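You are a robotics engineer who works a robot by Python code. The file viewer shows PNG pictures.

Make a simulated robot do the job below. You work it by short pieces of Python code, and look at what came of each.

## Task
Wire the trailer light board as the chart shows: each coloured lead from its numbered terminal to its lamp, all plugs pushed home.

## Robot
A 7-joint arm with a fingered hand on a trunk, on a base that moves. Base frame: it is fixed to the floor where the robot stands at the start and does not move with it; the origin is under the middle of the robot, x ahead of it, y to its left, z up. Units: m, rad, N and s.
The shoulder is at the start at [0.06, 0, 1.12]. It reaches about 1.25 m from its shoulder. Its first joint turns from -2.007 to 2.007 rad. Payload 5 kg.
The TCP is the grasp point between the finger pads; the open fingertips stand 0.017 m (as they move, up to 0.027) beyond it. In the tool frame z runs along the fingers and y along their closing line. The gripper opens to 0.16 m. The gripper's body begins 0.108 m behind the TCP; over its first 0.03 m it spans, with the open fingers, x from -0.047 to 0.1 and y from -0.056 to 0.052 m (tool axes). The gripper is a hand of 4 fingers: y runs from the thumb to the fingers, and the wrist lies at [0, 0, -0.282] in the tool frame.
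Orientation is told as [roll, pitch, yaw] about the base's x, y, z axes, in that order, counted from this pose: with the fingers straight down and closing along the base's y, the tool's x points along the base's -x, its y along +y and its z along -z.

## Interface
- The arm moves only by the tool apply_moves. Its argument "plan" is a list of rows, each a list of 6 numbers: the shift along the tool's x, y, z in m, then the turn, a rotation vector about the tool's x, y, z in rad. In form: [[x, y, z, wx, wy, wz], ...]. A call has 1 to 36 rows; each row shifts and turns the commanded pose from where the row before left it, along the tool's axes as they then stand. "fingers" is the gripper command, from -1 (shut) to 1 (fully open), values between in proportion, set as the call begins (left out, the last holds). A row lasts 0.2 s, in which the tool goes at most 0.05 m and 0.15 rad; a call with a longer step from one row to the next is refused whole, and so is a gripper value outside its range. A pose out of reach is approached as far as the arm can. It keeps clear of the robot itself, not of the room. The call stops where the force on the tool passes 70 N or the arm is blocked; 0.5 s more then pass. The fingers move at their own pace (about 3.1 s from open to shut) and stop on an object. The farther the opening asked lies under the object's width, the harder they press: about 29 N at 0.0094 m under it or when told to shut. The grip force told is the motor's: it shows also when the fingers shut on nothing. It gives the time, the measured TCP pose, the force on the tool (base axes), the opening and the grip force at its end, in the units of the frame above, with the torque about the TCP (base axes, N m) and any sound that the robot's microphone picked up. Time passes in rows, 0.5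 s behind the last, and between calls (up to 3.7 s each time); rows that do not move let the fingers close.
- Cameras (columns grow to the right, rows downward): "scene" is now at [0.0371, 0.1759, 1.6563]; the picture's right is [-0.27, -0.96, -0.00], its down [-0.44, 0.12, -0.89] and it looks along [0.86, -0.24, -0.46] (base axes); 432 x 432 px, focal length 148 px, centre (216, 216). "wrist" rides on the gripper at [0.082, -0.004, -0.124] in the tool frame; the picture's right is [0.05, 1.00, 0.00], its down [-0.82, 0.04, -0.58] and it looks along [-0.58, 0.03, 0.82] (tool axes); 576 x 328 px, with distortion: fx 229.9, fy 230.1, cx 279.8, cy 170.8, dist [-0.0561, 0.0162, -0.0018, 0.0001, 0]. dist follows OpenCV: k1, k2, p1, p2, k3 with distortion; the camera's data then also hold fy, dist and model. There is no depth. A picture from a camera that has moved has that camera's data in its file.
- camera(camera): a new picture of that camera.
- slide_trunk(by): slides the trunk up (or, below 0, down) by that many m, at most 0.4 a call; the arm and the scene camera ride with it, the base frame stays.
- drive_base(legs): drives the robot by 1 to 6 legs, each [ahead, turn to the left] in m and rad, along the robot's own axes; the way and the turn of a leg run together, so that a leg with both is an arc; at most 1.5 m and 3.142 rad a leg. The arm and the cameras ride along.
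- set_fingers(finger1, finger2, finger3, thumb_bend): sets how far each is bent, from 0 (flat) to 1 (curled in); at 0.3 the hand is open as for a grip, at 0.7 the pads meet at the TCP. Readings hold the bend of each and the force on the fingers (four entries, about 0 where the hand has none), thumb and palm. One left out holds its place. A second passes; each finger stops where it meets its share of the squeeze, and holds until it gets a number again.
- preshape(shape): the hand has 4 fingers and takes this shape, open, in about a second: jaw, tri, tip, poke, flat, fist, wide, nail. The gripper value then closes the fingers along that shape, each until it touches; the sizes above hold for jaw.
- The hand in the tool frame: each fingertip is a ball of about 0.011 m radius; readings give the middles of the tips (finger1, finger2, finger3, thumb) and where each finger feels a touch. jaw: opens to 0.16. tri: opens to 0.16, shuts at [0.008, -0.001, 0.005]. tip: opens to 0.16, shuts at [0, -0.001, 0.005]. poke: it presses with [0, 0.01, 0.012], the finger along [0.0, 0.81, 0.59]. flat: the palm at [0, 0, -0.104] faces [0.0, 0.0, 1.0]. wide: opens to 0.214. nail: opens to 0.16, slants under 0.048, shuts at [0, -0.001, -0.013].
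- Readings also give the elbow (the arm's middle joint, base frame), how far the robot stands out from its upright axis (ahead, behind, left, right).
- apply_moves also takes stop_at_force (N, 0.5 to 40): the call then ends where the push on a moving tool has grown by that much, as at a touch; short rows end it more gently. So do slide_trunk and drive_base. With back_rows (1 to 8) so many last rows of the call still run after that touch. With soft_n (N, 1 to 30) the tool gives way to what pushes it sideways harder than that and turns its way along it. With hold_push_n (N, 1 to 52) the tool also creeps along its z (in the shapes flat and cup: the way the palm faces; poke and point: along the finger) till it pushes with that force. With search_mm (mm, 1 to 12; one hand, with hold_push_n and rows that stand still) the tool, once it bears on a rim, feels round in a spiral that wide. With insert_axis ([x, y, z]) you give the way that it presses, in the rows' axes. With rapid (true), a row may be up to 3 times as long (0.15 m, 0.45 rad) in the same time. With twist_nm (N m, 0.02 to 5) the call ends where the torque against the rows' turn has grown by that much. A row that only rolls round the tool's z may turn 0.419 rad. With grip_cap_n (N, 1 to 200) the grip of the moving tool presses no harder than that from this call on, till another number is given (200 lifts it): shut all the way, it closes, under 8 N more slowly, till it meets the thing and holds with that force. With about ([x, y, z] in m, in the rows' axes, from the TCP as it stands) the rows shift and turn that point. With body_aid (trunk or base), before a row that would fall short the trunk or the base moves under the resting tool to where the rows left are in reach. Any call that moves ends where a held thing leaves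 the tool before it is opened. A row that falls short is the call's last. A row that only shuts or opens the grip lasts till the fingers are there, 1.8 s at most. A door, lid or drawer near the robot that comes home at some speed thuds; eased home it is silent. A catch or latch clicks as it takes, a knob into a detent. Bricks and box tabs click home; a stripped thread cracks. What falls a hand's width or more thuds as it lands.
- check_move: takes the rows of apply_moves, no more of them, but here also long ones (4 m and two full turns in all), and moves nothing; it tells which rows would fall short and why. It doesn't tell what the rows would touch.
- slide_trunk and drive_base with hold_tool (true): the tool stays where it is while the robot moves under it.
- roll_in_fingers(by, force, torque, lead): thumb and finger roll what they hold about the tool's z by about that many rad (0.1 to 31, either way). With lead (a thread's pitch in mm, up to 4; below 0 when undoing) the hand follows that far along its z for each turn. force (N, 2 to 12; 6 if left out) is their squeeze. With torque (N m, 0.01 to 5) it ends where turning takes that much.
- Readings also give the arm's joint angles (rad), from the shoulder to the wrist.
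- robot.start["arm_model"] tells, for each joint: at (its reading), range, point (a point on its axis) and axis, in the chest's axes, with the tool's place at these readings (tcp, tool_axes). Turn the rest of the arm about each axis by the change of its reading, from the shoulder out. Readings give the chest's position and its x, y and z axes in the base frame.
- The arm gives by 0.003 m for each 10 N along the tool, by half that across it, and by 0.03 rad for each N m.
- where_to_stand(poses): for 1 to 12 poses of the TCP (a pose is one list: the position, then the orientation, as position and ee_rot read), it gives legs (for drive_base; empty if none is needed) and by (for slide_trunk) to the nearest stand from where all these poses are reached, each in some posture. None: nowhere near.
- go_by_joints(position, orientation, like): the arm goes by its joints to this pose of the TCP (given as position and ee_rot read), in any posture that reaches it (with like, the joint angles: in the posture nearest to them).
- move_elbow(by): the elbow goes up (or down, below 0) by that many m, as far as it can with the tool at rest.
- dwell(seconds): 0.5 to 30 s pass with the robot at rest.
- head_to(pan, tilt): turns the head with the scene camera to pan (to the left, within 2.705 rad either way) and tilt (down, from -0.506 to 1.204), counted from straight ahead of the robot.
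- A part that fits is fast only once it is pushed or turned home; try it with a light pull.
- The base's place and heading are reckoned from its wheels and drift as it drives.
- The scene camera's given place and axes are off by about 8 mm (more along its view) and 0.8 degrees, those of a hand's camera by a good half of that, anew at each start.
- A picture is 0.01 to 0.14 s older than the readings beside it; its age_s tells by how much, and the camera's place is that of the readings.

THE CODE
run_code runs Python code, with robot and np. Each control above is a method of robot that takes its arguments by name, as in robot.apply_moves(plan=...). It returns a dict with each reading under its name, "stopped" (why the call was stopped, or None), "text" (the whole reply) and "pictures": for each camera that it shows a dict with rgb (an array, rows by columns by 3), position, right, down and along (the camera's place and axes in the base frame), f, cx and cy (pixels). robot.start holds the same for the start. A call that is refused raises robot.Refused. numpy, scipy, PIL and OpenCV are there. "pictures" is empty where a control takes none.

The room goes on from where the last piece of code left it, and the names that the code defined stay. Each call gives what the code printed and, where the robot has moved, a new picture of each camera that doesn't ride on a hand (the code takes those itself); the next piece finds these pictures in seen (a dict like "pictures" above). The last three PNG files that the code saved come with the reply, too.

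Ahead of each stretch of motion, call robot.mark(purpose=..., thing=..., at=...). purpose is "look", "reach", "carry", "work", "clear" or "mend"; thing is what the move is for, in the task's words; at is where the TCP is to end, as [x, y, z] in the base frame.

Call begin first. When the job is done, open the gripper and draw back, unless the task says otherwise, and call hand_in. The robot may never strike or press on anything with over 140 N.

Request:
begin()

```text
The code runs in /workdir/runs/start0.
t: 0.0
position: [0.4666, -0.4367, 0.9865]
ee_rot: [0.002, -0.001, 0.002]
force: [0.4, -0.5, 0.2]
moment: [-0.01, 0.0, -0.02]
finger_gap: 0.16
grasp_force: 0.0
shape: jaw
bend: [0.3, 0.3, 0.3, 0.3]
finger forces: [0.0, 0.1, 0.0, 0.1, 0.0, 0.0]
fingertips: [[0.0296, 0.09, 0.0071], [0.0002, 0.0902, 0.0068], [-0.0302, 0.09, 0.0072], [0.0007, -0.092, 0.0042]]
joint angles: [1.232, 0.45, 0.506, 1.941, -0.291, 0.822, -2.138]
elbow: [0.1642, -0.2319, 1.5513]
trunk travel left (down, up): [-0.475, 0.515]
robot x, y, heading: [-0.002, -0.0013, -0.0]
stands out: [0.534, 0.31, 0.35, 0.545]
chest position: [-0.0003, 0.0004, 1.1203]
chest axes: [[1.0, 0.0, 0.0], [0.0, 1.0, 0.0001], [0.0, -0.0001, 1.0]]
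head pan, tilt: [-0.272, 0.475]
at 0 s; pictures: scene
```

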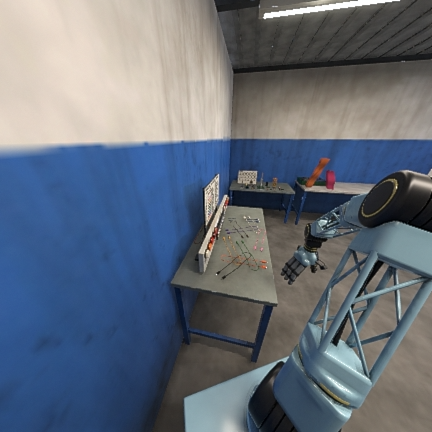

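```python
import numpy as np, cv2
from PIL import Image
print(robot.start.keys())
for k,v in robot.start.items():
    if k not in('pictures','text'): print(k, v)
p=robot.start['pictures']
for c in p:
    print(c,{k:v for k,v in p[c].items() if k!='rgb'})
im=p['scene']['rgb']
Image.fromarray(im).crop((150,140,330,340)).resize((1080,1200),Image.LANCZOS).save('a.png')
w=robot.camera(camera='wrist')
print({k:v for k,v in w['pictures']['wrist'].items() if k!='rgb'})
Image.fromarray(w['pictures']['wrist']['rgb']).resize((1152,656),Image.LANCZOS).save('b.png')
```

```text
dict_keys(['stopped', 'text', 't', 'position', 'ee_rot', 'force', 'moment', 'finger_gap', 'grasp_force', 'shape', 'bend', 'finger forces', 'fingertips', 'joint angles', 'elbow', 'trunk travel left (down, up)', 'robot x, y, heading', 'stands out', 'chest position', 'chest axes', 'head pan, tilt', 'pictures', 'arm_model'])
stopped None
t 0.0
position [0.4666, -0.4367, 0.9865]
ee_rot [0.002, -0.001, 0.002]
force [0.4, -0.5, 0.2]
moment [-0.01, 0.0, -0.02]
finger_gap 0.16
grasp_force 0.0
shape jaw
bend [0.3, 0.3, 0.3, 0.3]
finger forces [0.0, 0.1, 0.0, 0.1, 0.0, 0.0]
fingertips [[0.0296, 0.09, 0.0071], [0.0002, 0.0902, 0.0068], [-0.0302, 0.09, 0.0072], [0.0007, -0.092, 0.0042]]
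joint angles [1.232, 0.45, 0.506, 1.941, -0.291, 0.822, -2.138]
elbow [0.1642, -0.2319, 1.5513]
trunk travel left (down, up) [-0.475, 0.515]
robot x, y, heading [-0.002, -0.0013, -0.0]
stands out [0.534, 0.31, 0.35, 0.545]
chest position [-0.0003, 0.0004, 1.1203]
chest axes [[1.0, 0.0, 0.0], [0.0, 1.0, 0.0001], [0.0, -0.0001, 1.0]]
head pan, tilt [-0.272, 0.475]
arm_model {'at': [1.2322, 0.45099, 0.50632, 1.94081, -0.29199, 0.82153, -2.13785], 'range': [[-1.95477, 1.95477], [-0.31416, 2.70526], [-2.56563, 2.56563], [0.03491, 2.56563], [-2.86234, 2.86234], [-2.00713, 2.00713], [-3.00197, 3.00197]], 'point': [[0.06, 0.0001, -0.1], [0.06, 0.0001, 0.0], [0.0817, -0.0615, 0.1348], [0.1633, -0.2302, 0.4329], [0.2715, -0.3139, 0.3628], [0.465, -0.4371, 0.1495], [0.4651, -0.4371, 0.0795]], 'axis': [[0.0, -0.0001, -1.0], [0.9432, 0.3321, 0.0], [0.1447, -0.411, 0.9001], [0.6799, 0.7022, 0.2113], [0.6179, -0.3934, -0.6808], [0.5375, 0.8433, 0.0005], [0.0006, 0.0002, -1.0]], 'slides': [False, False, False, False, False, False, False], 'tcp': [0.4652, -0.4371, -0.1323], 'tool_axes': [[-1.0, 0.0005, -0.0006], [0.0005, 1.0, 0.0002], [0.0006, 0.0002, -1.0]]}
scene {'position': array([0.0371, 0.1759, 1.6563]), 'right': array([-2.690e-01, -9.632e-01, -1.000e-04]), 'down': array([-0.4405,  0.1231, -0.8893]), 'along': array([ 0.8565, -0.2392, -0.4573]), 'f': 148.4, 'cx': 216.0, 'cy': 216.0, 'age_s': 0.04}
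wrist {'position': array([ 0.3843, -0.4408,  1.1125]), 'right': array([-5.010e-02,  9.988e-01, -2.000e-04]), 'down': array([0.8143, 0.0409, 0.5791]), 'along': array([ 0.5784,  0.029 , -0.8152]), 'f': 229.9, 'cx': 279.8, 'cy': 170.8, 'fy': 230.1, 'dist': array([-0.0561,  0.0162, -0.0018,  0.0001,  0.    ]), 'model': 'radial', 'age_s': 0.03}
{'position': array([ 0.3843, -0.4408,  1.1125]), 'right': array([-5.010e-02,  9.988e-01, -2.000e-04]), 'down': array([0.8143, 0.0409, 0.5791]), 'along': array([ 0.5784,  0.029 , -0.8152]), 'f': 229.9, 'cx': 279.8, 'cy': 170.8, 'fy': 230.1, 'dist': array([-0.0561,  0.0162, -0.0018,  0.0001,  0.    ]), 'model': 'radial', 'age_s': 0.03}
at 0 s; pictures: a.png, b.png
```

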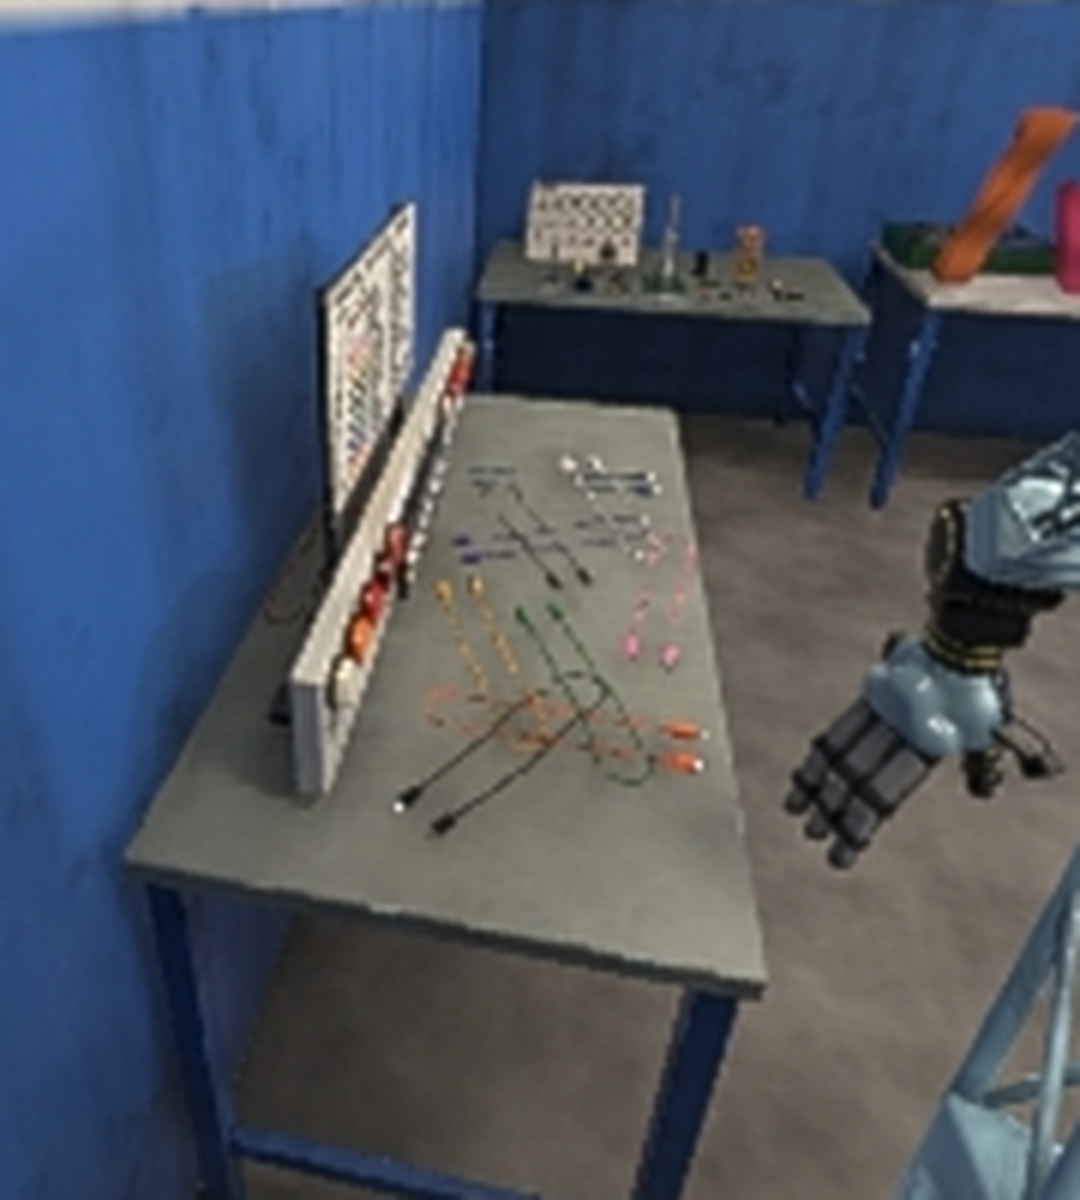

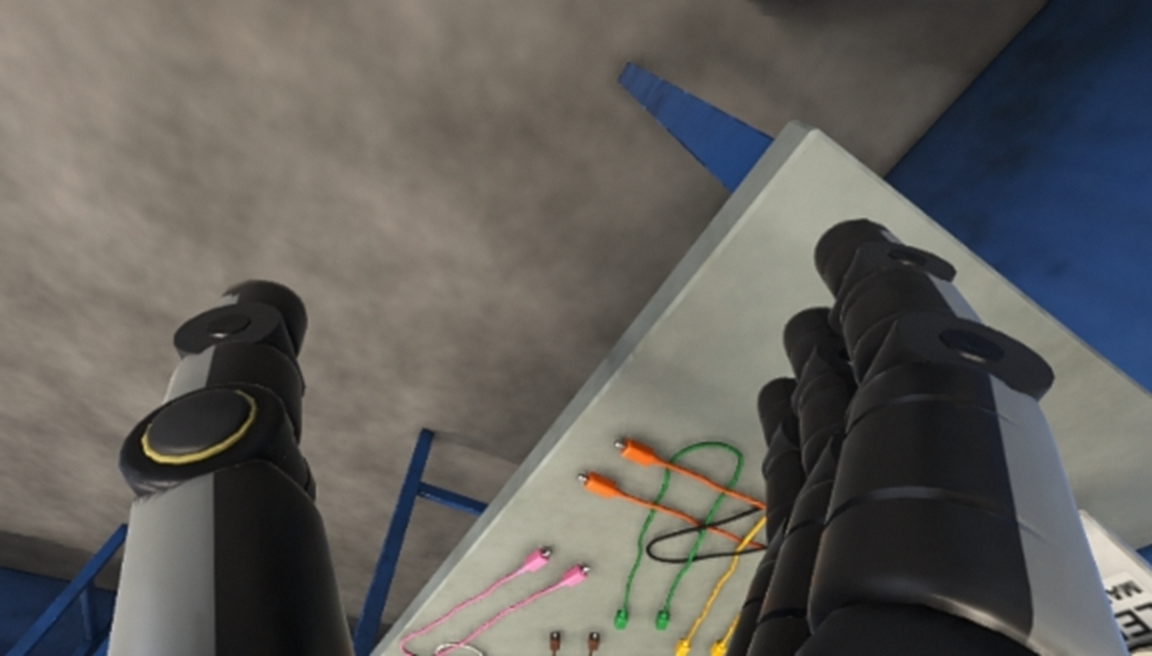

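```python
from scipy.spatial.transform import Rotation as Rot
def ray(P,u,v):
    if 'dist' in P:
        K=np.array([[P['f'],0,P['cx']],[0,P['fy'],P['cy']],[0,0,1]])
        x,y=cv2.undistortPointsIter(np.array([[[u,v]]],float),K,np.array(P['dist']),None,None,(3,100,1e-9))[0,0]
    else:
        x,y=(u-P['cx'])/P['f'],(v-P['cy'])/P['f']
    d=x*np.array(P['right'])+y*np.array(P['down'])+np.array(P['along'])
    return np.array(P['position']),d/np.linalg.norm(d)
def proj(P,X):
    X=np.atleast_2d(np.array(X,float))-P['position']
    c=np.stack([X@P['right'],X@P['down'],X@P['along']],1)
    x,y=c[:,0]/c[:,2],c[:,1]/c[:,2]
    if 'dist' in P:
        k1,k2,p1,p2,k3=P['dist']; r2=x*x+y*y
        s=1+k1*r2+k2*r2**2+k3*r2**3
        x,y=x*s+2*p1*x*y+p2*(r2+2*x*x), y*s+p1*(r2+2*y*y)+2*p2*x*y
        return np.stack([P['f']*x+P['cx'],P['fy']*y+P['cy']],1)
    return np.stack([P['f']*x+P['cx'],P['f']*y+P['cy']],1)
def tri(obs):
    A=np.zeros((3,3));b=np.zeros(3);rs=[]
    for P,u,v in obs:
        o,d=ray(P,u,v);M=np.eye(3)-np.outer(d,d);A+=M;b+=M@o;rs.append((o,M))
    X=np.linalg.solve(A,b)
    return X,[round(float(np.linalg.norm(M@(X-o))),4) for o,M in rs]
def onz(P,u,v,z):
    o,d=ray(P,u,v);return o+d*(z-o[2])/d[2]
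def onplane(P,u,v,p0,n):
    o,d=ray(P,u,v);return o+d*((np.array(p0)-o)@n)/(d@n)
np.set_printoptions(precision=4,suppress=True,linewidth=150)
S0=p['scene'];W0=p['wrist']
sc=lambda x,y:(150+x/6,140+y/6)
print(tri([(S0,*sc(762,982)),(W0,406,64)]))
print(tri([(S0,*sc(680,762)),(W0,318,226)]))
print(tri([(S0,*sc(680,730)),(W0,300,243)]))
print(tri([(S0,*sc(668,657)),(W0,268,279)]))
print(tri([(S0,*sc(520,614)),(W0,331,309)]))
for z in(0.75,0.8):
  for n,q in dict(nr=(762,982),nl=(127,855),fr=(675,410),board_near=(315,798)).items(): print(z,n,onz(S0,*sc(*q),z))
```

```text
(array([ 0.4332, -0.2934,  0.8379]), [0.008, 0.008])
(array([ 0.6932, -0.359 ,  0.8439]), [0.0027, 0.0027])
(array([ 0.7386, -0.3862,  0.8458]), [0.0022, 0.0022])
(array([ 0.8639, -0.4433,  0.8479]), [0.0018, 0.0018])
(array([ 1.0006, -0.2804,  0.8518]), [0.0039, 0.0039])
0.75 nr [ 0.485  -0.3428  0.75  ]
0.75 nl [0.8212 0.2892 0.75  ]
0.75 fr [ 1.7884 -1.03    0.75  ]
0.75 board_near [0.8446 0.0576 0.75  ]
0.8 nr [ 0.4603 -0.3142  0.8   ]
0.8 nl [0.7779 0.2829 0.8   ]
0.8 fr [ 1.6918 -0.9634  0.8   ]
0.8 board_near [0.8    0.0641 0.8   ]
at 0 s; pictures: none, as the robot has not moved
```

```python
robot.mark(purpose='look',thing='floor in front of the bench',at=[0.4666,-0.4367,0.9865])
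r=robot.head_to(pan=-1.35,tilt=0.75)
print(r['text'])
S1=robot.camera(camera='scene')['pictures']['scene']
Image.fromarray(S1['rgb']).resize((1296,1296),Image.LANCZOS).save('a.png')
```

```text
t: 1.7
position: [0.4665, -0.4367, 0.9865]
ee_rot: [0.002, -0.001, 0.002]
force: [-0.3, 0.2, -0.1]
moment: [0.0, -0.01, 0.03]
finger_gap: 0.16
grasp_force: 0.1
shape: jaw
bend: [0.3, 0.3, 0.3, 0.3]
finger forces: [0.1, 0.1, 0.0, 0.0, 0.0, 0.0]
fingertips: [[0.0296, 0.09, 0.0071], [0.0002, 0.0902, 0.0068], [-0.0302, 0.09, 0.0072], [0.0007, -0.092, 0.0042]]
joint angles: [1.232, 0.45, 0.506, 1.941, -0.291, 0.822, -2.138]
elbow: [0.1642, -0.2319, 1.5513]
trunk travel left (down, up): [-0.475, 0.515]
robot x, y, heading: [-0.002, -0.0013, -0.0]
stands out: [0.534, 0.31, 0.35, 0.545]
chest position: [-0.0003, 0.0004, 1.1203]
chest axes: [[1.0, 0.0, 0.0], [0.0, 1.0, 0.0001], [0.0, -0.0001, 1.0]]
head pan, tilt: [-1.349, 0.749]
at 2 s; pictures: scene, a.png
```

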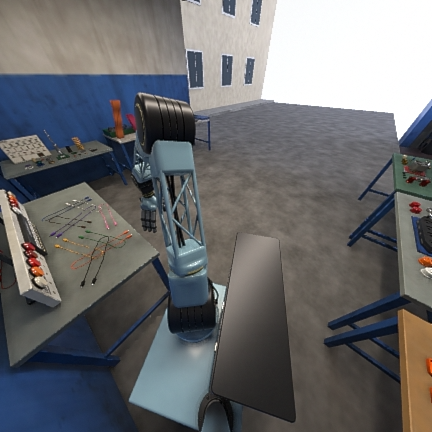

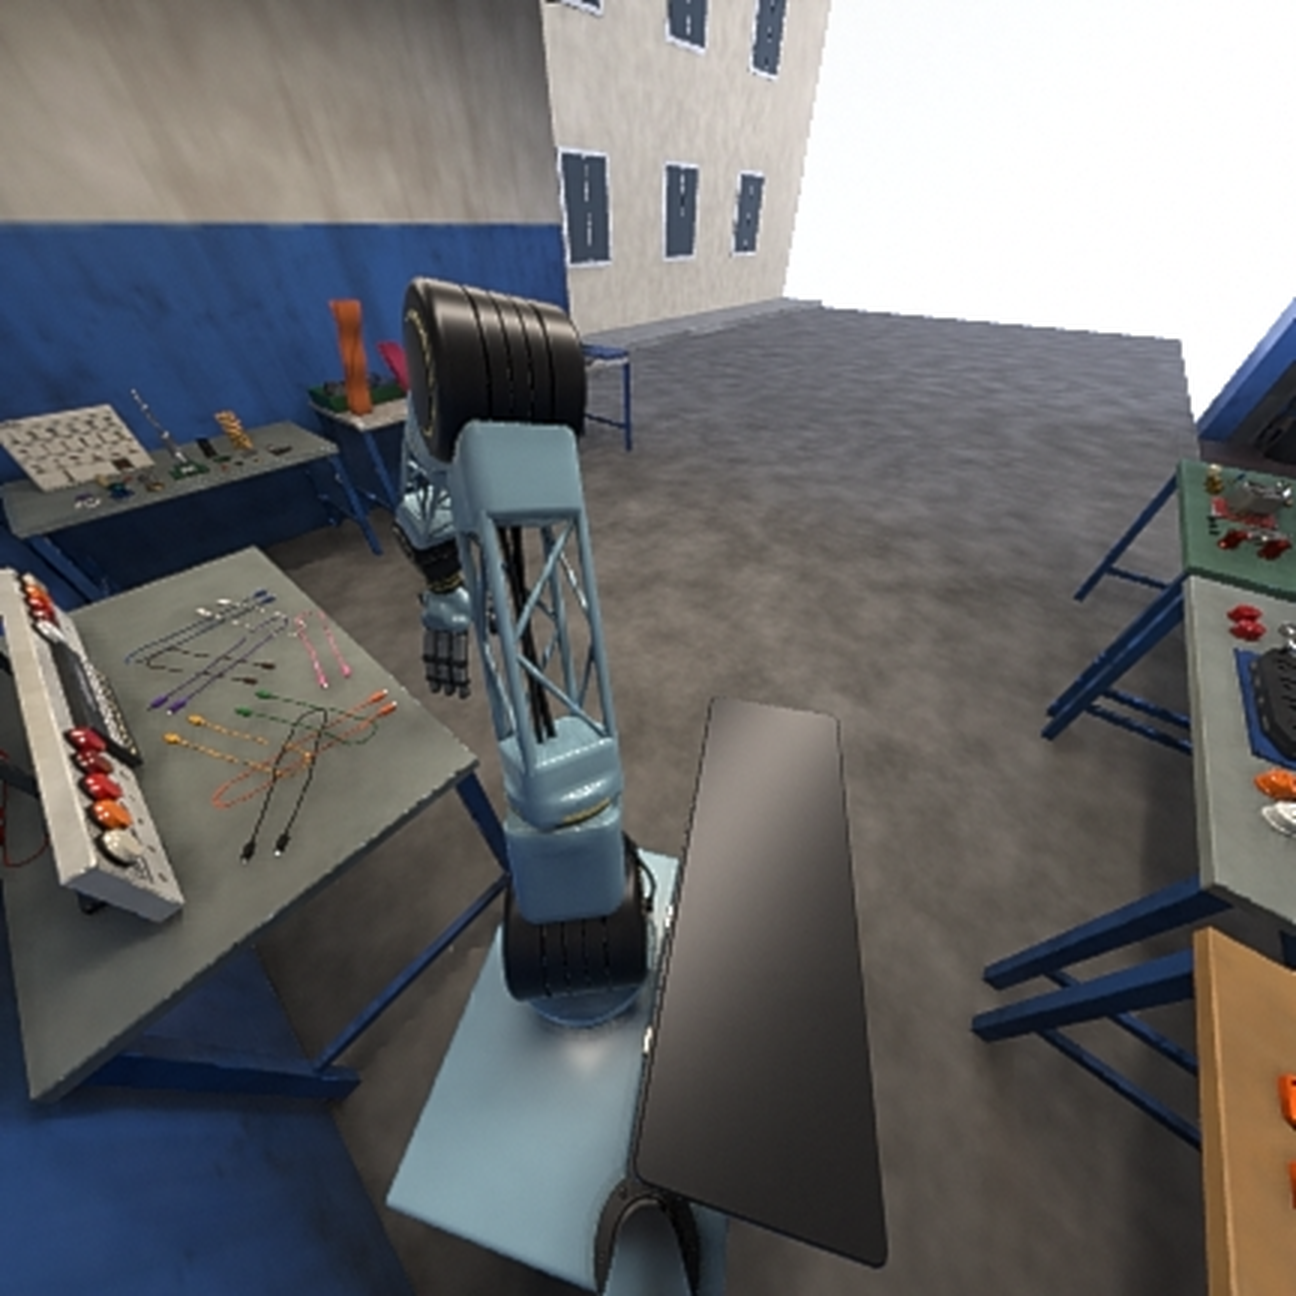

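```python
s3=lambda x,y:(x/3,y/3)
for n,q in dict(nr=(476,760),nl=(33,1097),fr=(253,547),board_near=(165,920),o1=(1203,885),o2=(1183,575),o3=(1180,462),o4=(1196,930),o5=(1210,1290)).items(): print(n,onz(S1,*s3(*q),0.84))
for n,q in dict(leg1=(985,980),leg2=(975,1030),leg3=(1045,738),leg4=(1077,600),wall1=(335,1105),wall2=(410,1290),wall3=(255,955),tleg=(355,1085)).items(): print(n,onz(S1,*s3(*q),0))
for z in (0.3,0.9,1.0):print(onz(S1,*s3(388,1200),z),onz(S1,*s3(678,857),z))
Image.fromarray(S1['rgb']).crop((0,170,170,370)).resize((1190,1400),Image.LANCZOS).save('a.png')
```

```text
nr [ 0.4157 -0.3076  0.84  ]
nl [0.7143 0.2576 0.84  ]
fr [ 1.5824 -0.9121  0.84  ]
board_near [0.7482 0.0646 0.84  ]
o1 [-0.8757 -0.3533  0.84  ]
o2 [-1.4266 -1.4134  0.84  ]
o3 [-2.019  -2.5196  0.84  ]
o4 [-0.8215 -0.2745  0.84  ]
o5 [-0.624   0.0986  0.84  ]
leg1 [-0.9548 -0.3969  0.    ]
leg2 [-0.891  -0.2658  0.    ]
leg3 [-1.4922 -1.4093  0.    ]
leg4 [-2.1033 -2.5824  0.    ]
wall1 [0.7479 0.2528 0.    ]
wall2 [0.3976 0.4528 0.    ]
wall3 [1.2216 0.0284 0.    ]
tleg [0.7232 0.2099 0.    ]
[0.4158 0.3127 0.3   ] [-0.0079 -0.4269  0.3   ]
[0.2101 0.2227 0.9   ] [-0.0223 -0.1829  0.9   ]
[0.1758 0.2077 1.    ] [-0.0247 -0.1422  1.    ]
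at 2 s; pictures: a.png
```

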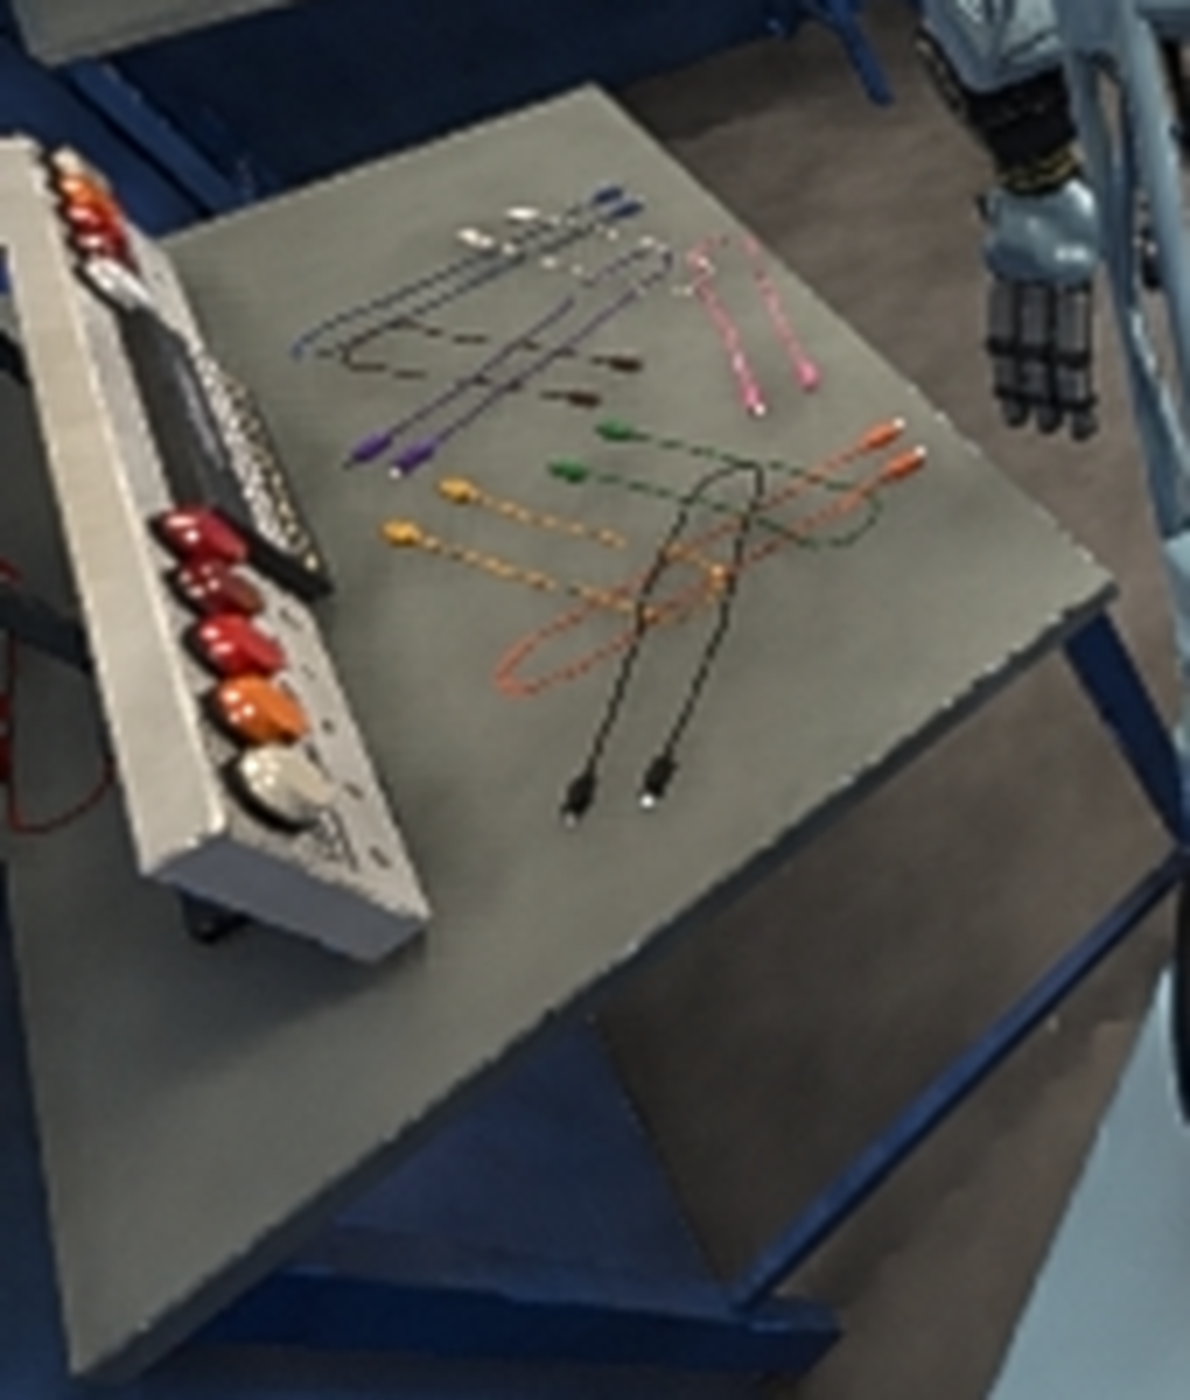

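```python
robot.mark(purpose='reach',thing='stand in front of the trailer light board',at=[1.41,-0.79,0.9865])
r=robot.head_to(pan=0.0,tilt=0.62)
d=np.radians
r=robot.drive_base(legs=[[0,d(-107.5)],[0.25,0],[0.45*d(80),d(80)],[0.58,0],[0.1*d(90),d(90)]])
print(r['text'])
S2=robot.camera(camera='scene')['pictures']['scene']
Image.fromarray(S2['rgb']).resize((1296,1296),Image.LANCZOS).save('a.png')
W2=robot.camera(camera='wrist')['pictures']['wrist']
Image.fromarray(W2['rgb']).resize((1152,656),Image.LANCZOS).save('b.png')
```

```text
t: 20.7
position: [1.4155, -0.7833, 0.9866]
ee_rot: [0.0, 0.0, 1.072]
force: [-0.6, 0.1, 0.3]
moment: [0.01, -0.03, -0.01]
finger_gap: 0.16
grasp_force: 0.1
shape: jaw
bend: [0.3, 0.3, 0.3, 0.3]
finger forces: [0.0, 0.1, 0.0, 0.0, 0.0, 0.0]
fingertips: [[0.03, 0.0901, 0.0064], [-0.0009, 0.09, 0.0061], [-0.0296, 0.0904, 0.0056], [0.0007, -0.092, 0.0042]]
joint angles: [1.23, 0.452, 0.504, 1.941, -0.293, 0.82, -2.138]
elbow: [1.0916, -0.9526, 1.5542]
trunk travel left (down, up): [-0.475, 0.515]
robot x, y, heading: [0.8073, -0.9828, 1.069]
stands out: [0.534, 0.31, 0.35, 0.546]
chest position: [0.8094, -0.9823, 1.1201]
chest axes: [[0.4785, 0.8781, 0.0], [-0.8781, 0.4785, 0.0002], [0.0002, -0.0001, 1.0]]
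head pan, tilt: [0.0, 0.621]
cut short: leg 3
at 21 s; pictures: scene, a.png, b.png
```

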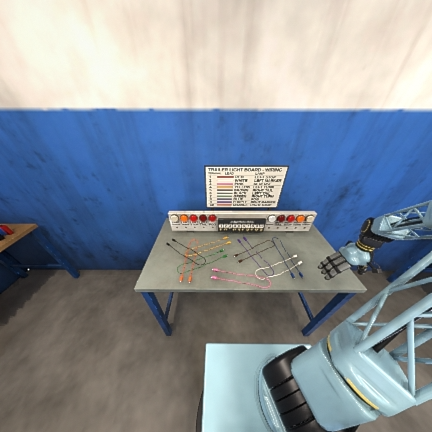

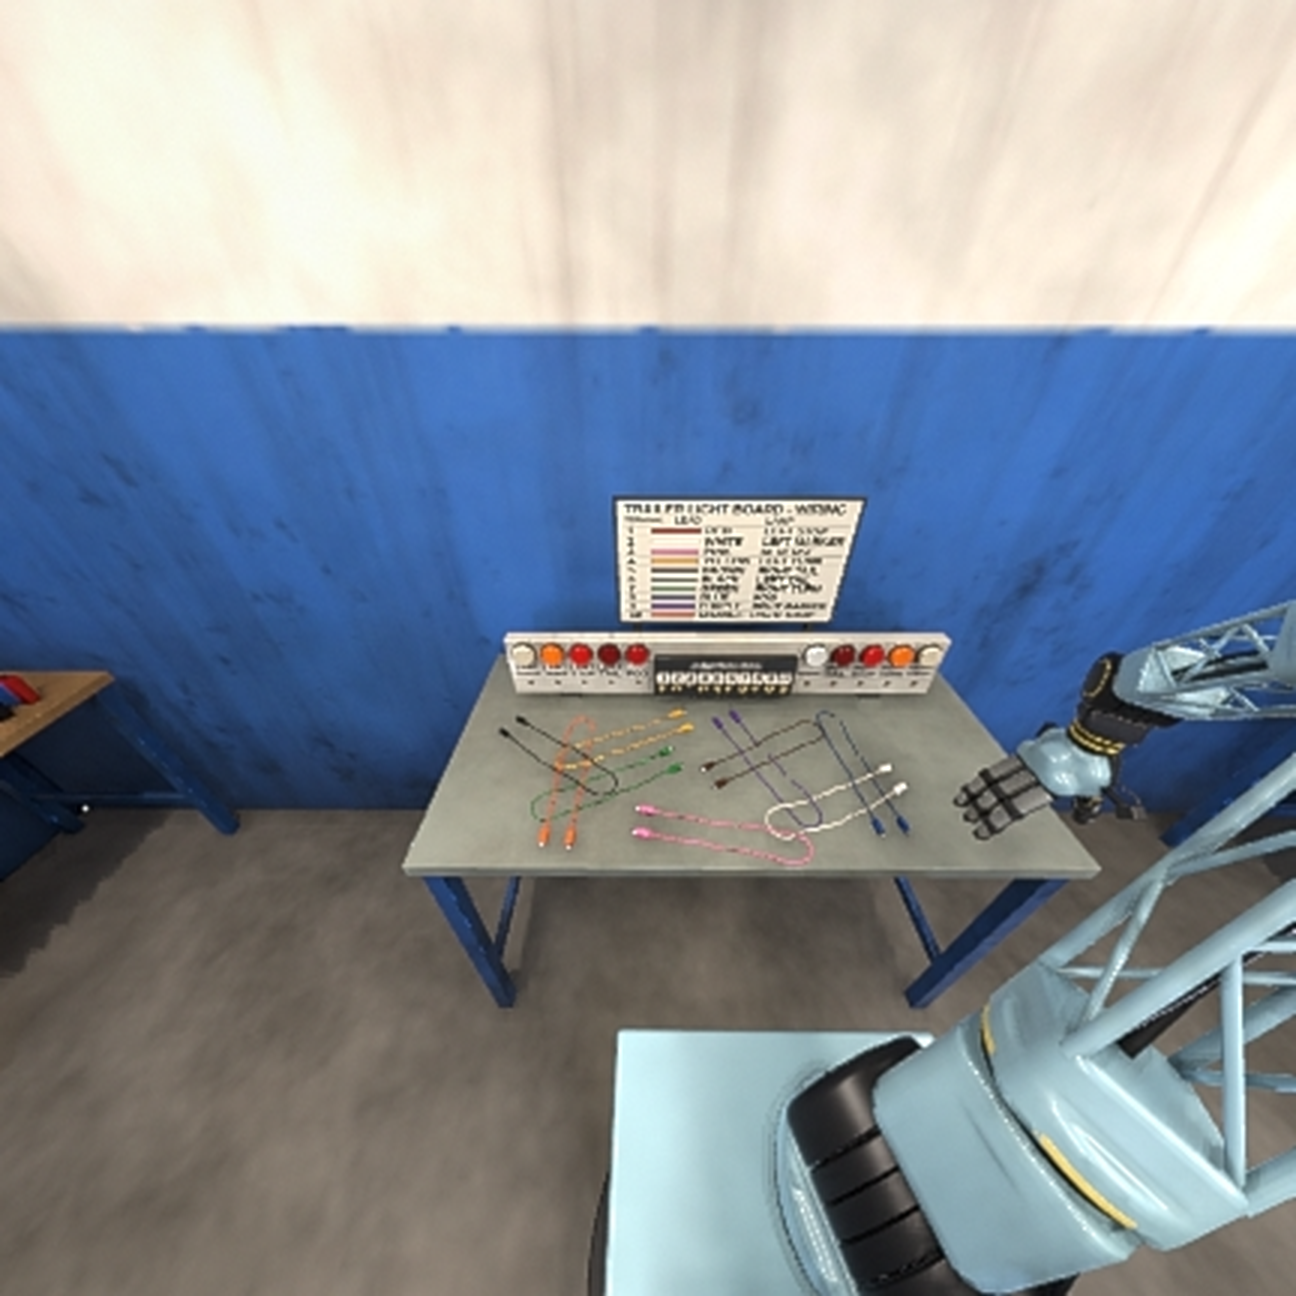

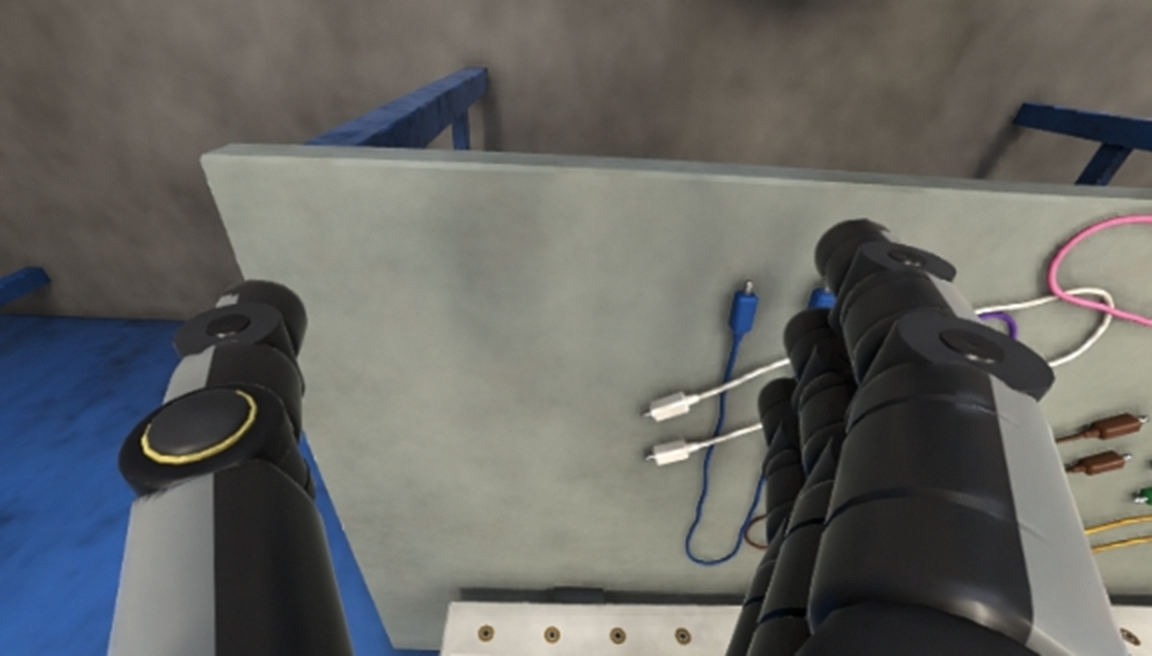

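```python
def stack(cam,n=8):
    ims=[]
    for i in range(n):
        P=robot.camera(camera=cam)['pictures'][cam]; ims.append(P['rgb'].astype(float))
    P=dict(P);P['rgb']=np.mean(ims,0).clip(0,255).astype(np.uint8);P['std']=np.std(ims,0).mean()
    return P
S2=stack('scene',8);print(S2['std'])
Image.fromarray(S2['rgb']).crop((160,160,325,240)).resize((1650,800),Image.BICUBIC).save('a.png')
Image.fromarray(S2['rgb']).crop((155,205,325,295)).resize((1700,900),Image.BICUBIC).save('b.png')
for n,q in dict(fl=(404,868),fr=(1100,868),bl=(515,695),br=(925,697)).items(): print(n,onz(S2,*s3(*q),0.84))
print(tri([(S2,*s3(1100,868)),(W2,101,78)]))
print(tri([(S2,*s3(902,825)),(W2,743/2,310/2)]))
print(tri([(S2,*s3(899,788)),(W2,670/2,405/2)]))
print(tri([(S2,*s3(914,682)),(W2,486/2,633/2)]))
print(tri([(S2,*s3(833,682)),(W2,683/2,636/2)]))
```

```text
0.6966124524656212
fl [ 0.4616 -0.2631  0.84  ]
fr [ 1.5798 -0.8736  0.84  ]
bl [0.766  0.1109 0.84  ]
br [ 1.7289 -0.424   0.84  ]
(array([ 1.5918, -0.8826,  0.8346]), [0.0096, 0.0096])
(array([ 1.3377, -0.6461,  0.8373]), [0.0042, 0.0042])
(array([ 1.4119, -0.583 ,  0.8364]), [0.0023, 0.0023])
(array([ 1.6884, -0.4009,  0.8925]), [0.0009, 0.0009])
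(array([ 1.4962, -0.303 ,  0.896 ]), [0.0007, 0.0007])
at 21 s; pictures: a.png, b.png
```

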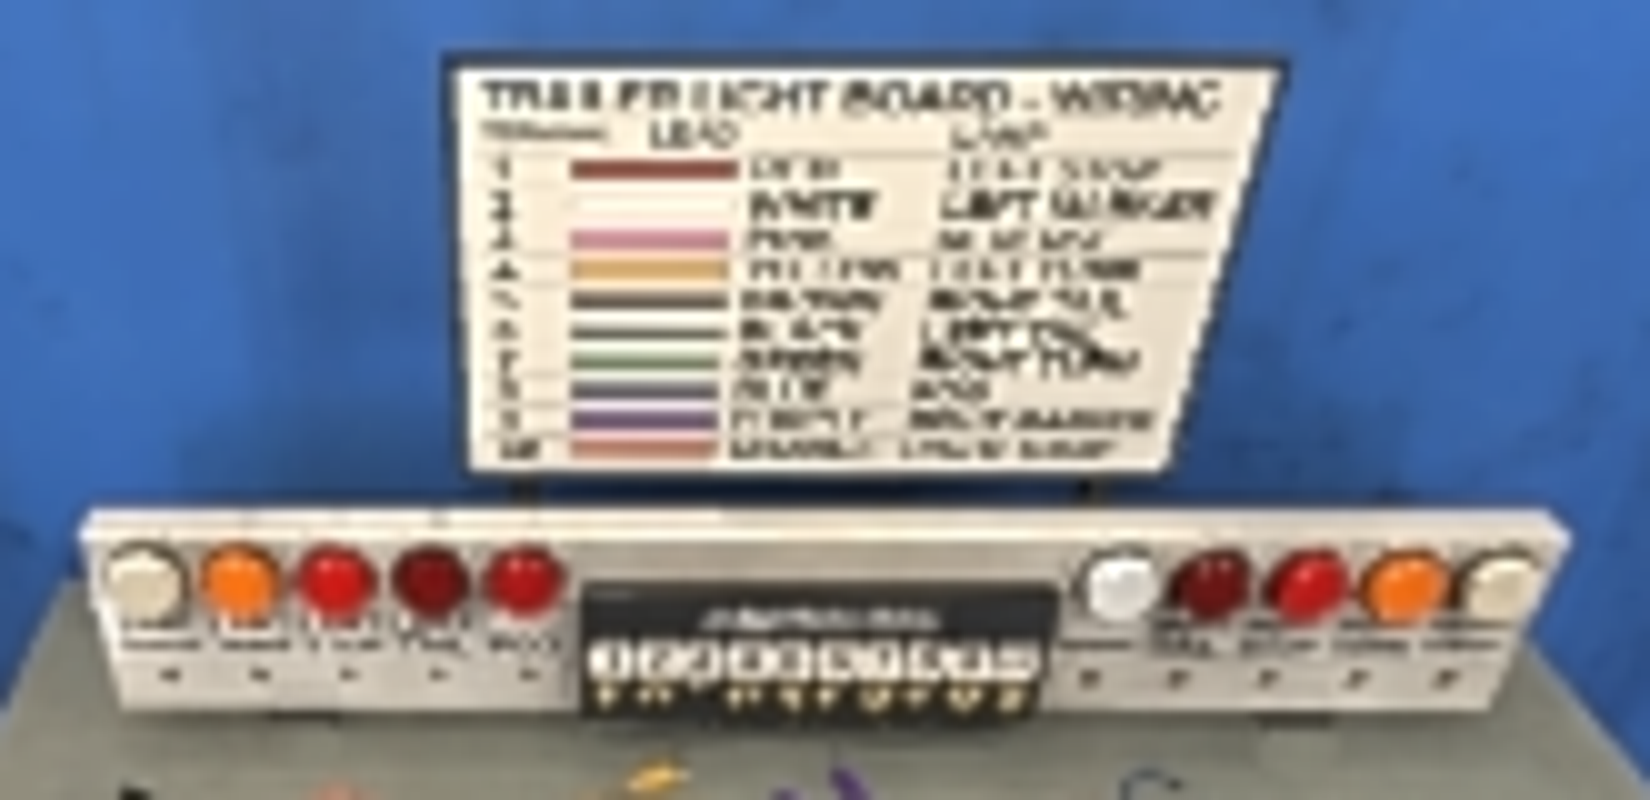

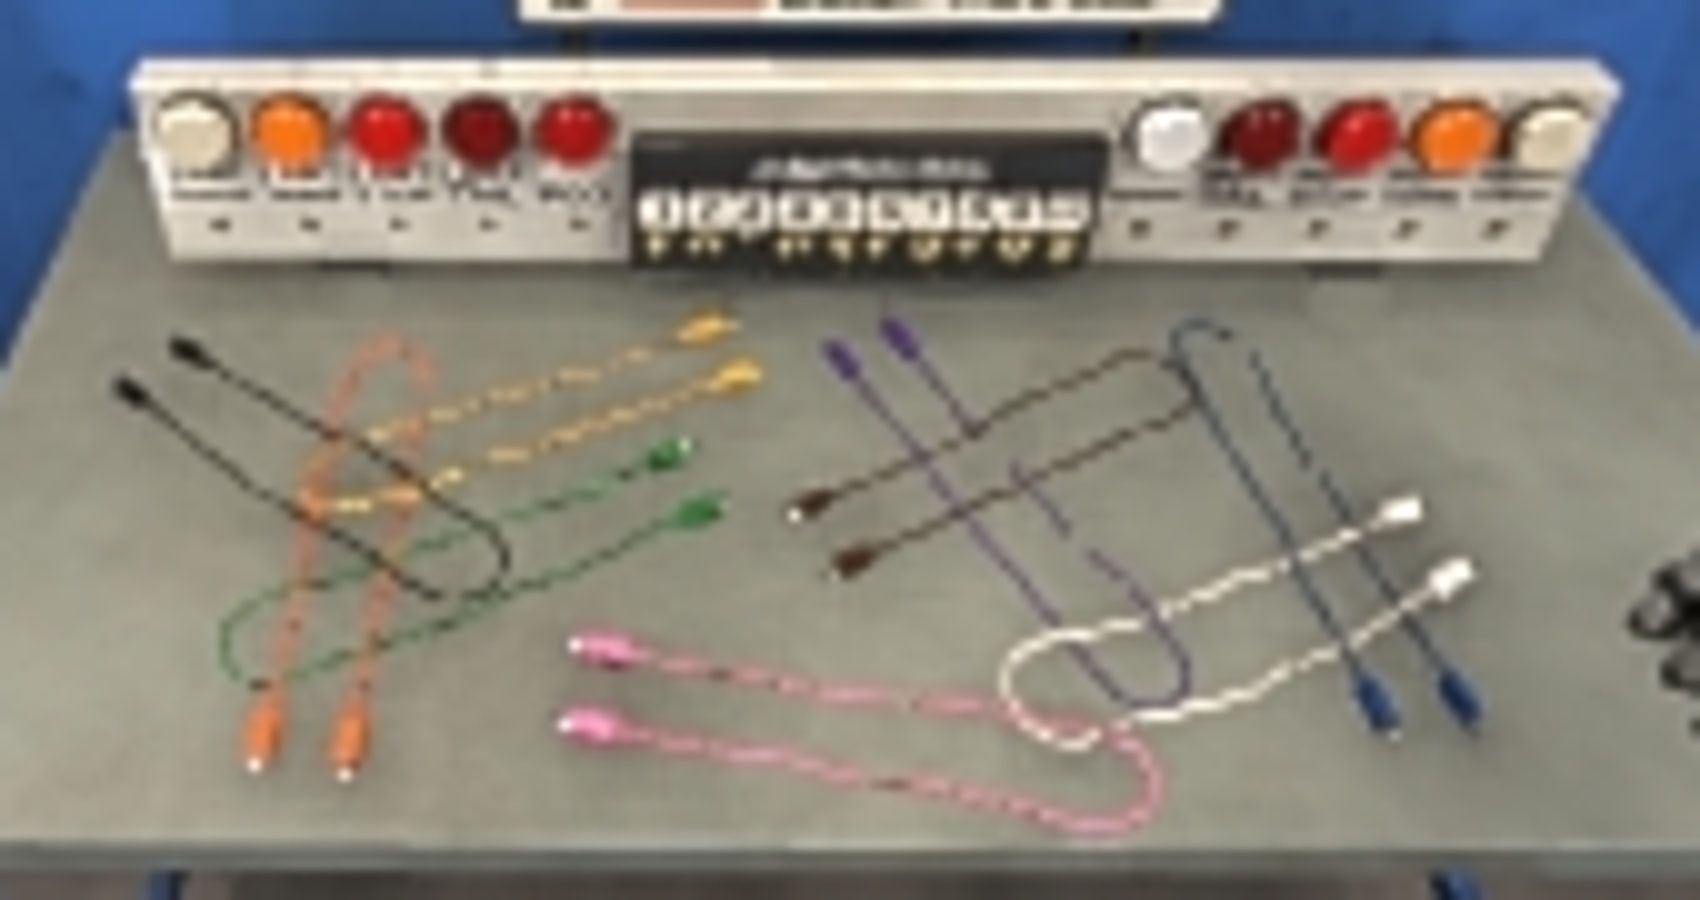

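```python
YAW=1.072; O=np.array([0.8094,-0.9823,0.0]); RL=Rot.from_euler('z',YAW).as_matrix()
toL=lambda X:(np.array(X,float)-O)@RL
toB=lambda X:np.array(X,float)@RL.T+O
def camL(P):
    Q=dict(P);Q['position']=toL(P['position'])
    for k in('right','down','along'):Q[k]=np.array(P[k])@RL
    return Q
R0=np.diag([-1.,1,-1])
def poseL(r):
    return toL(r['position']), RL.T@Rot.from_euler('xyz',r['ee_rot']).as_matrix()@R0
S0L,S1L,S2L,W2L=[camL(P) for P in(S0,S1,S2,W2)]
print(poseL(r))
for q in[(268,615),(300,560),(325,520)]:print('red',onz(S0L,*sc(*q),0.84))
for q in[(20,825),(100,790),(10,640),(10,575)]:print('red',onz(S1L,q[0]/7,170+q[1]/7,0.84))
print('corner',onz(S1L,*s3(33,1097),0.84),onz(S1L,*s3(476,760),0.84))
print('board base',onz(S1L,428/7,170+915/7,0.84),onz(S1L,375/7,170+965/7,0.84))
b=lambda x,y:(155+x/10-0.5,205+y/10-0.5)
pl=dict(black=[(188,350),(132,390)],orange=[(263,735),(350,738)],yellow=[(705,326),(738,376)],green=[(667,455),(700,512)],pink=[(603,649),(590,725)],purple=[(843,360),(899,338)],brown=[(813,502),(853,563)],white=[(1400,510),(1450,576)],blue=[(1378,705),(1460,700)])
for k in pl: print(k,[onz(S2L,*b(*q),0.843) for q in pl[k]])
a=lambda x,y:(160+x/10-0.5,160+y/10-0.5)
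for q in[(170,673),(260,673),(350,673),(440,673),(530,673),(1090,678),(1178,678),(1268,678),(1357,678),(1445,678),(90,515),(85,535),(1565,545),(125,708)]:print(q,onplane(S2L,*a(*q),[0.93,0,0],np.array([1.,0,0])))
for q in[(605,692),(1010,697),(585,590),(585,715)]:print(q,onplane(S2L,*a(*q),[0.905,0,0],np.array([1.,0,0])))
for q in[(445,52),(1290,62),(465,475),(1170,475)]:print('chart',q,onplane(S2L,*a(*q),[0.99,0,0],np.array([1.,0,0])))
Image.fromarray(stack('wrist',6)['rgb']).crop((300,120,460,328)).resize((960,1248),Image.BICUBIC).save('a.png')
Image.fromarray(S0['rgb']).crop((180,165,240,275)).resize((720,1320),Image.BICUBIC).save('b.png')
```

```text
(array([ 0.4647, -0.4371,  0.9866]), array([[-1., -0.,  0.],
       [ 0.,  1.,  0.],
       [ 0.,  0., -1.]]))
red [1.0735 0.2323 0.84  ]
red [1.0735 0.0826 0.84  ]
red [ 1.0705 -0.0467  0.84  ]
red [1.047  0.2461 0.84  ]
red [1.0059 0.2545 0.84  ]
red [1.0437 0.0227 0.84  ]
red [ 1.0403 -0.0695  0.84  ]
corner [1.0433 0.6767 0.84  ] [0.4041 0.6685 0.84  ]
board base [0.8647 0.5449 0.84  ] [0.8956 0.5558 0.84  ]
black [array([0.8471, 0.5258, 0.843 ]), array([0.8057, 0.5573, 0.843 ])]
orange [array([0.5306, 0.4083, 0.843 ]), array([0.5287, 0.3572, 0.843 ])]
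yellow [array([0.8727, 0.133 , 0.843 ]), array([0.8195, 0.1111, 0.843 ])]
green [array([0.7432, 0.1661, 0.843 ]), array([0.6932, 0.1453, 0.843 ])]
pink [array([0.5878, 0.21  , 0.843 ]), array([0.5368, 0.2174, 0.843 ])]
purple [array([0.836 , 0.0311, 0.843 ]), array([ 0.8594, -0.0147,  0.843 ])]
brown [array([0.7016, 0.0683, 0.843 ]), array([0.6516, 0.0478, 0.843 ])]
white [array([ 0.6945, -0.3266,  0.843 ]), array([ 0.6411, -0.3359,  0.843 ])]
blue [array([ 0.5493, -0.2509,  0.843 ]), array([ 0.5526, -0.3012,  0.843 ])]
(170, 673) [0.93   0.5108 0.8988]
(260, 673) [0.93   0.4406 0.8987]
(350, 673) [0.93   0.3703 0.8987]
(440, 673) [0.93   0.3    0.8986]
(530, 673) [0.93   0.2297 0.8985]
(1090, 678) [ 0.93   -0.209   0.8931]
(1178, 678) [ 0.93  -0.278  0.893]
(1268, 678) [ 0.93   -0.3485  0.8929]
(1357, 678) [ 0.93   -0.4183  0.8929]
(1445, 678) [ 0.93   -0.4873  0.8928]
(90, 515) [0.93   0.5457 1.047 ]
(85, 535) [0.93   0.5526 1.0295]
(1565, 545) [ 0.93   -0.5316  1.0197]
(125, 708) [0.93   0.5522 0.8627]
(605, 692) [0.905  0.1717 0.9004]
(1010, 697) [ 0.905  -0.1398  0.8951]
(585, 590) [0.905  0.1878 0.9977]
(585, 715) [0.905  0.1869 0.877 ]
chart (445, 52) [0.99   0.2782 1.359 ]
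chart (1290, 62) [ 0.99   -0.259   1.3525]
chart (465, 475) [0.99   0.278  1.0432]
chart (1170, 475) [ 0.99   -0.2561  1.0428]
at 21 s; pictures: a.png, b.png
```

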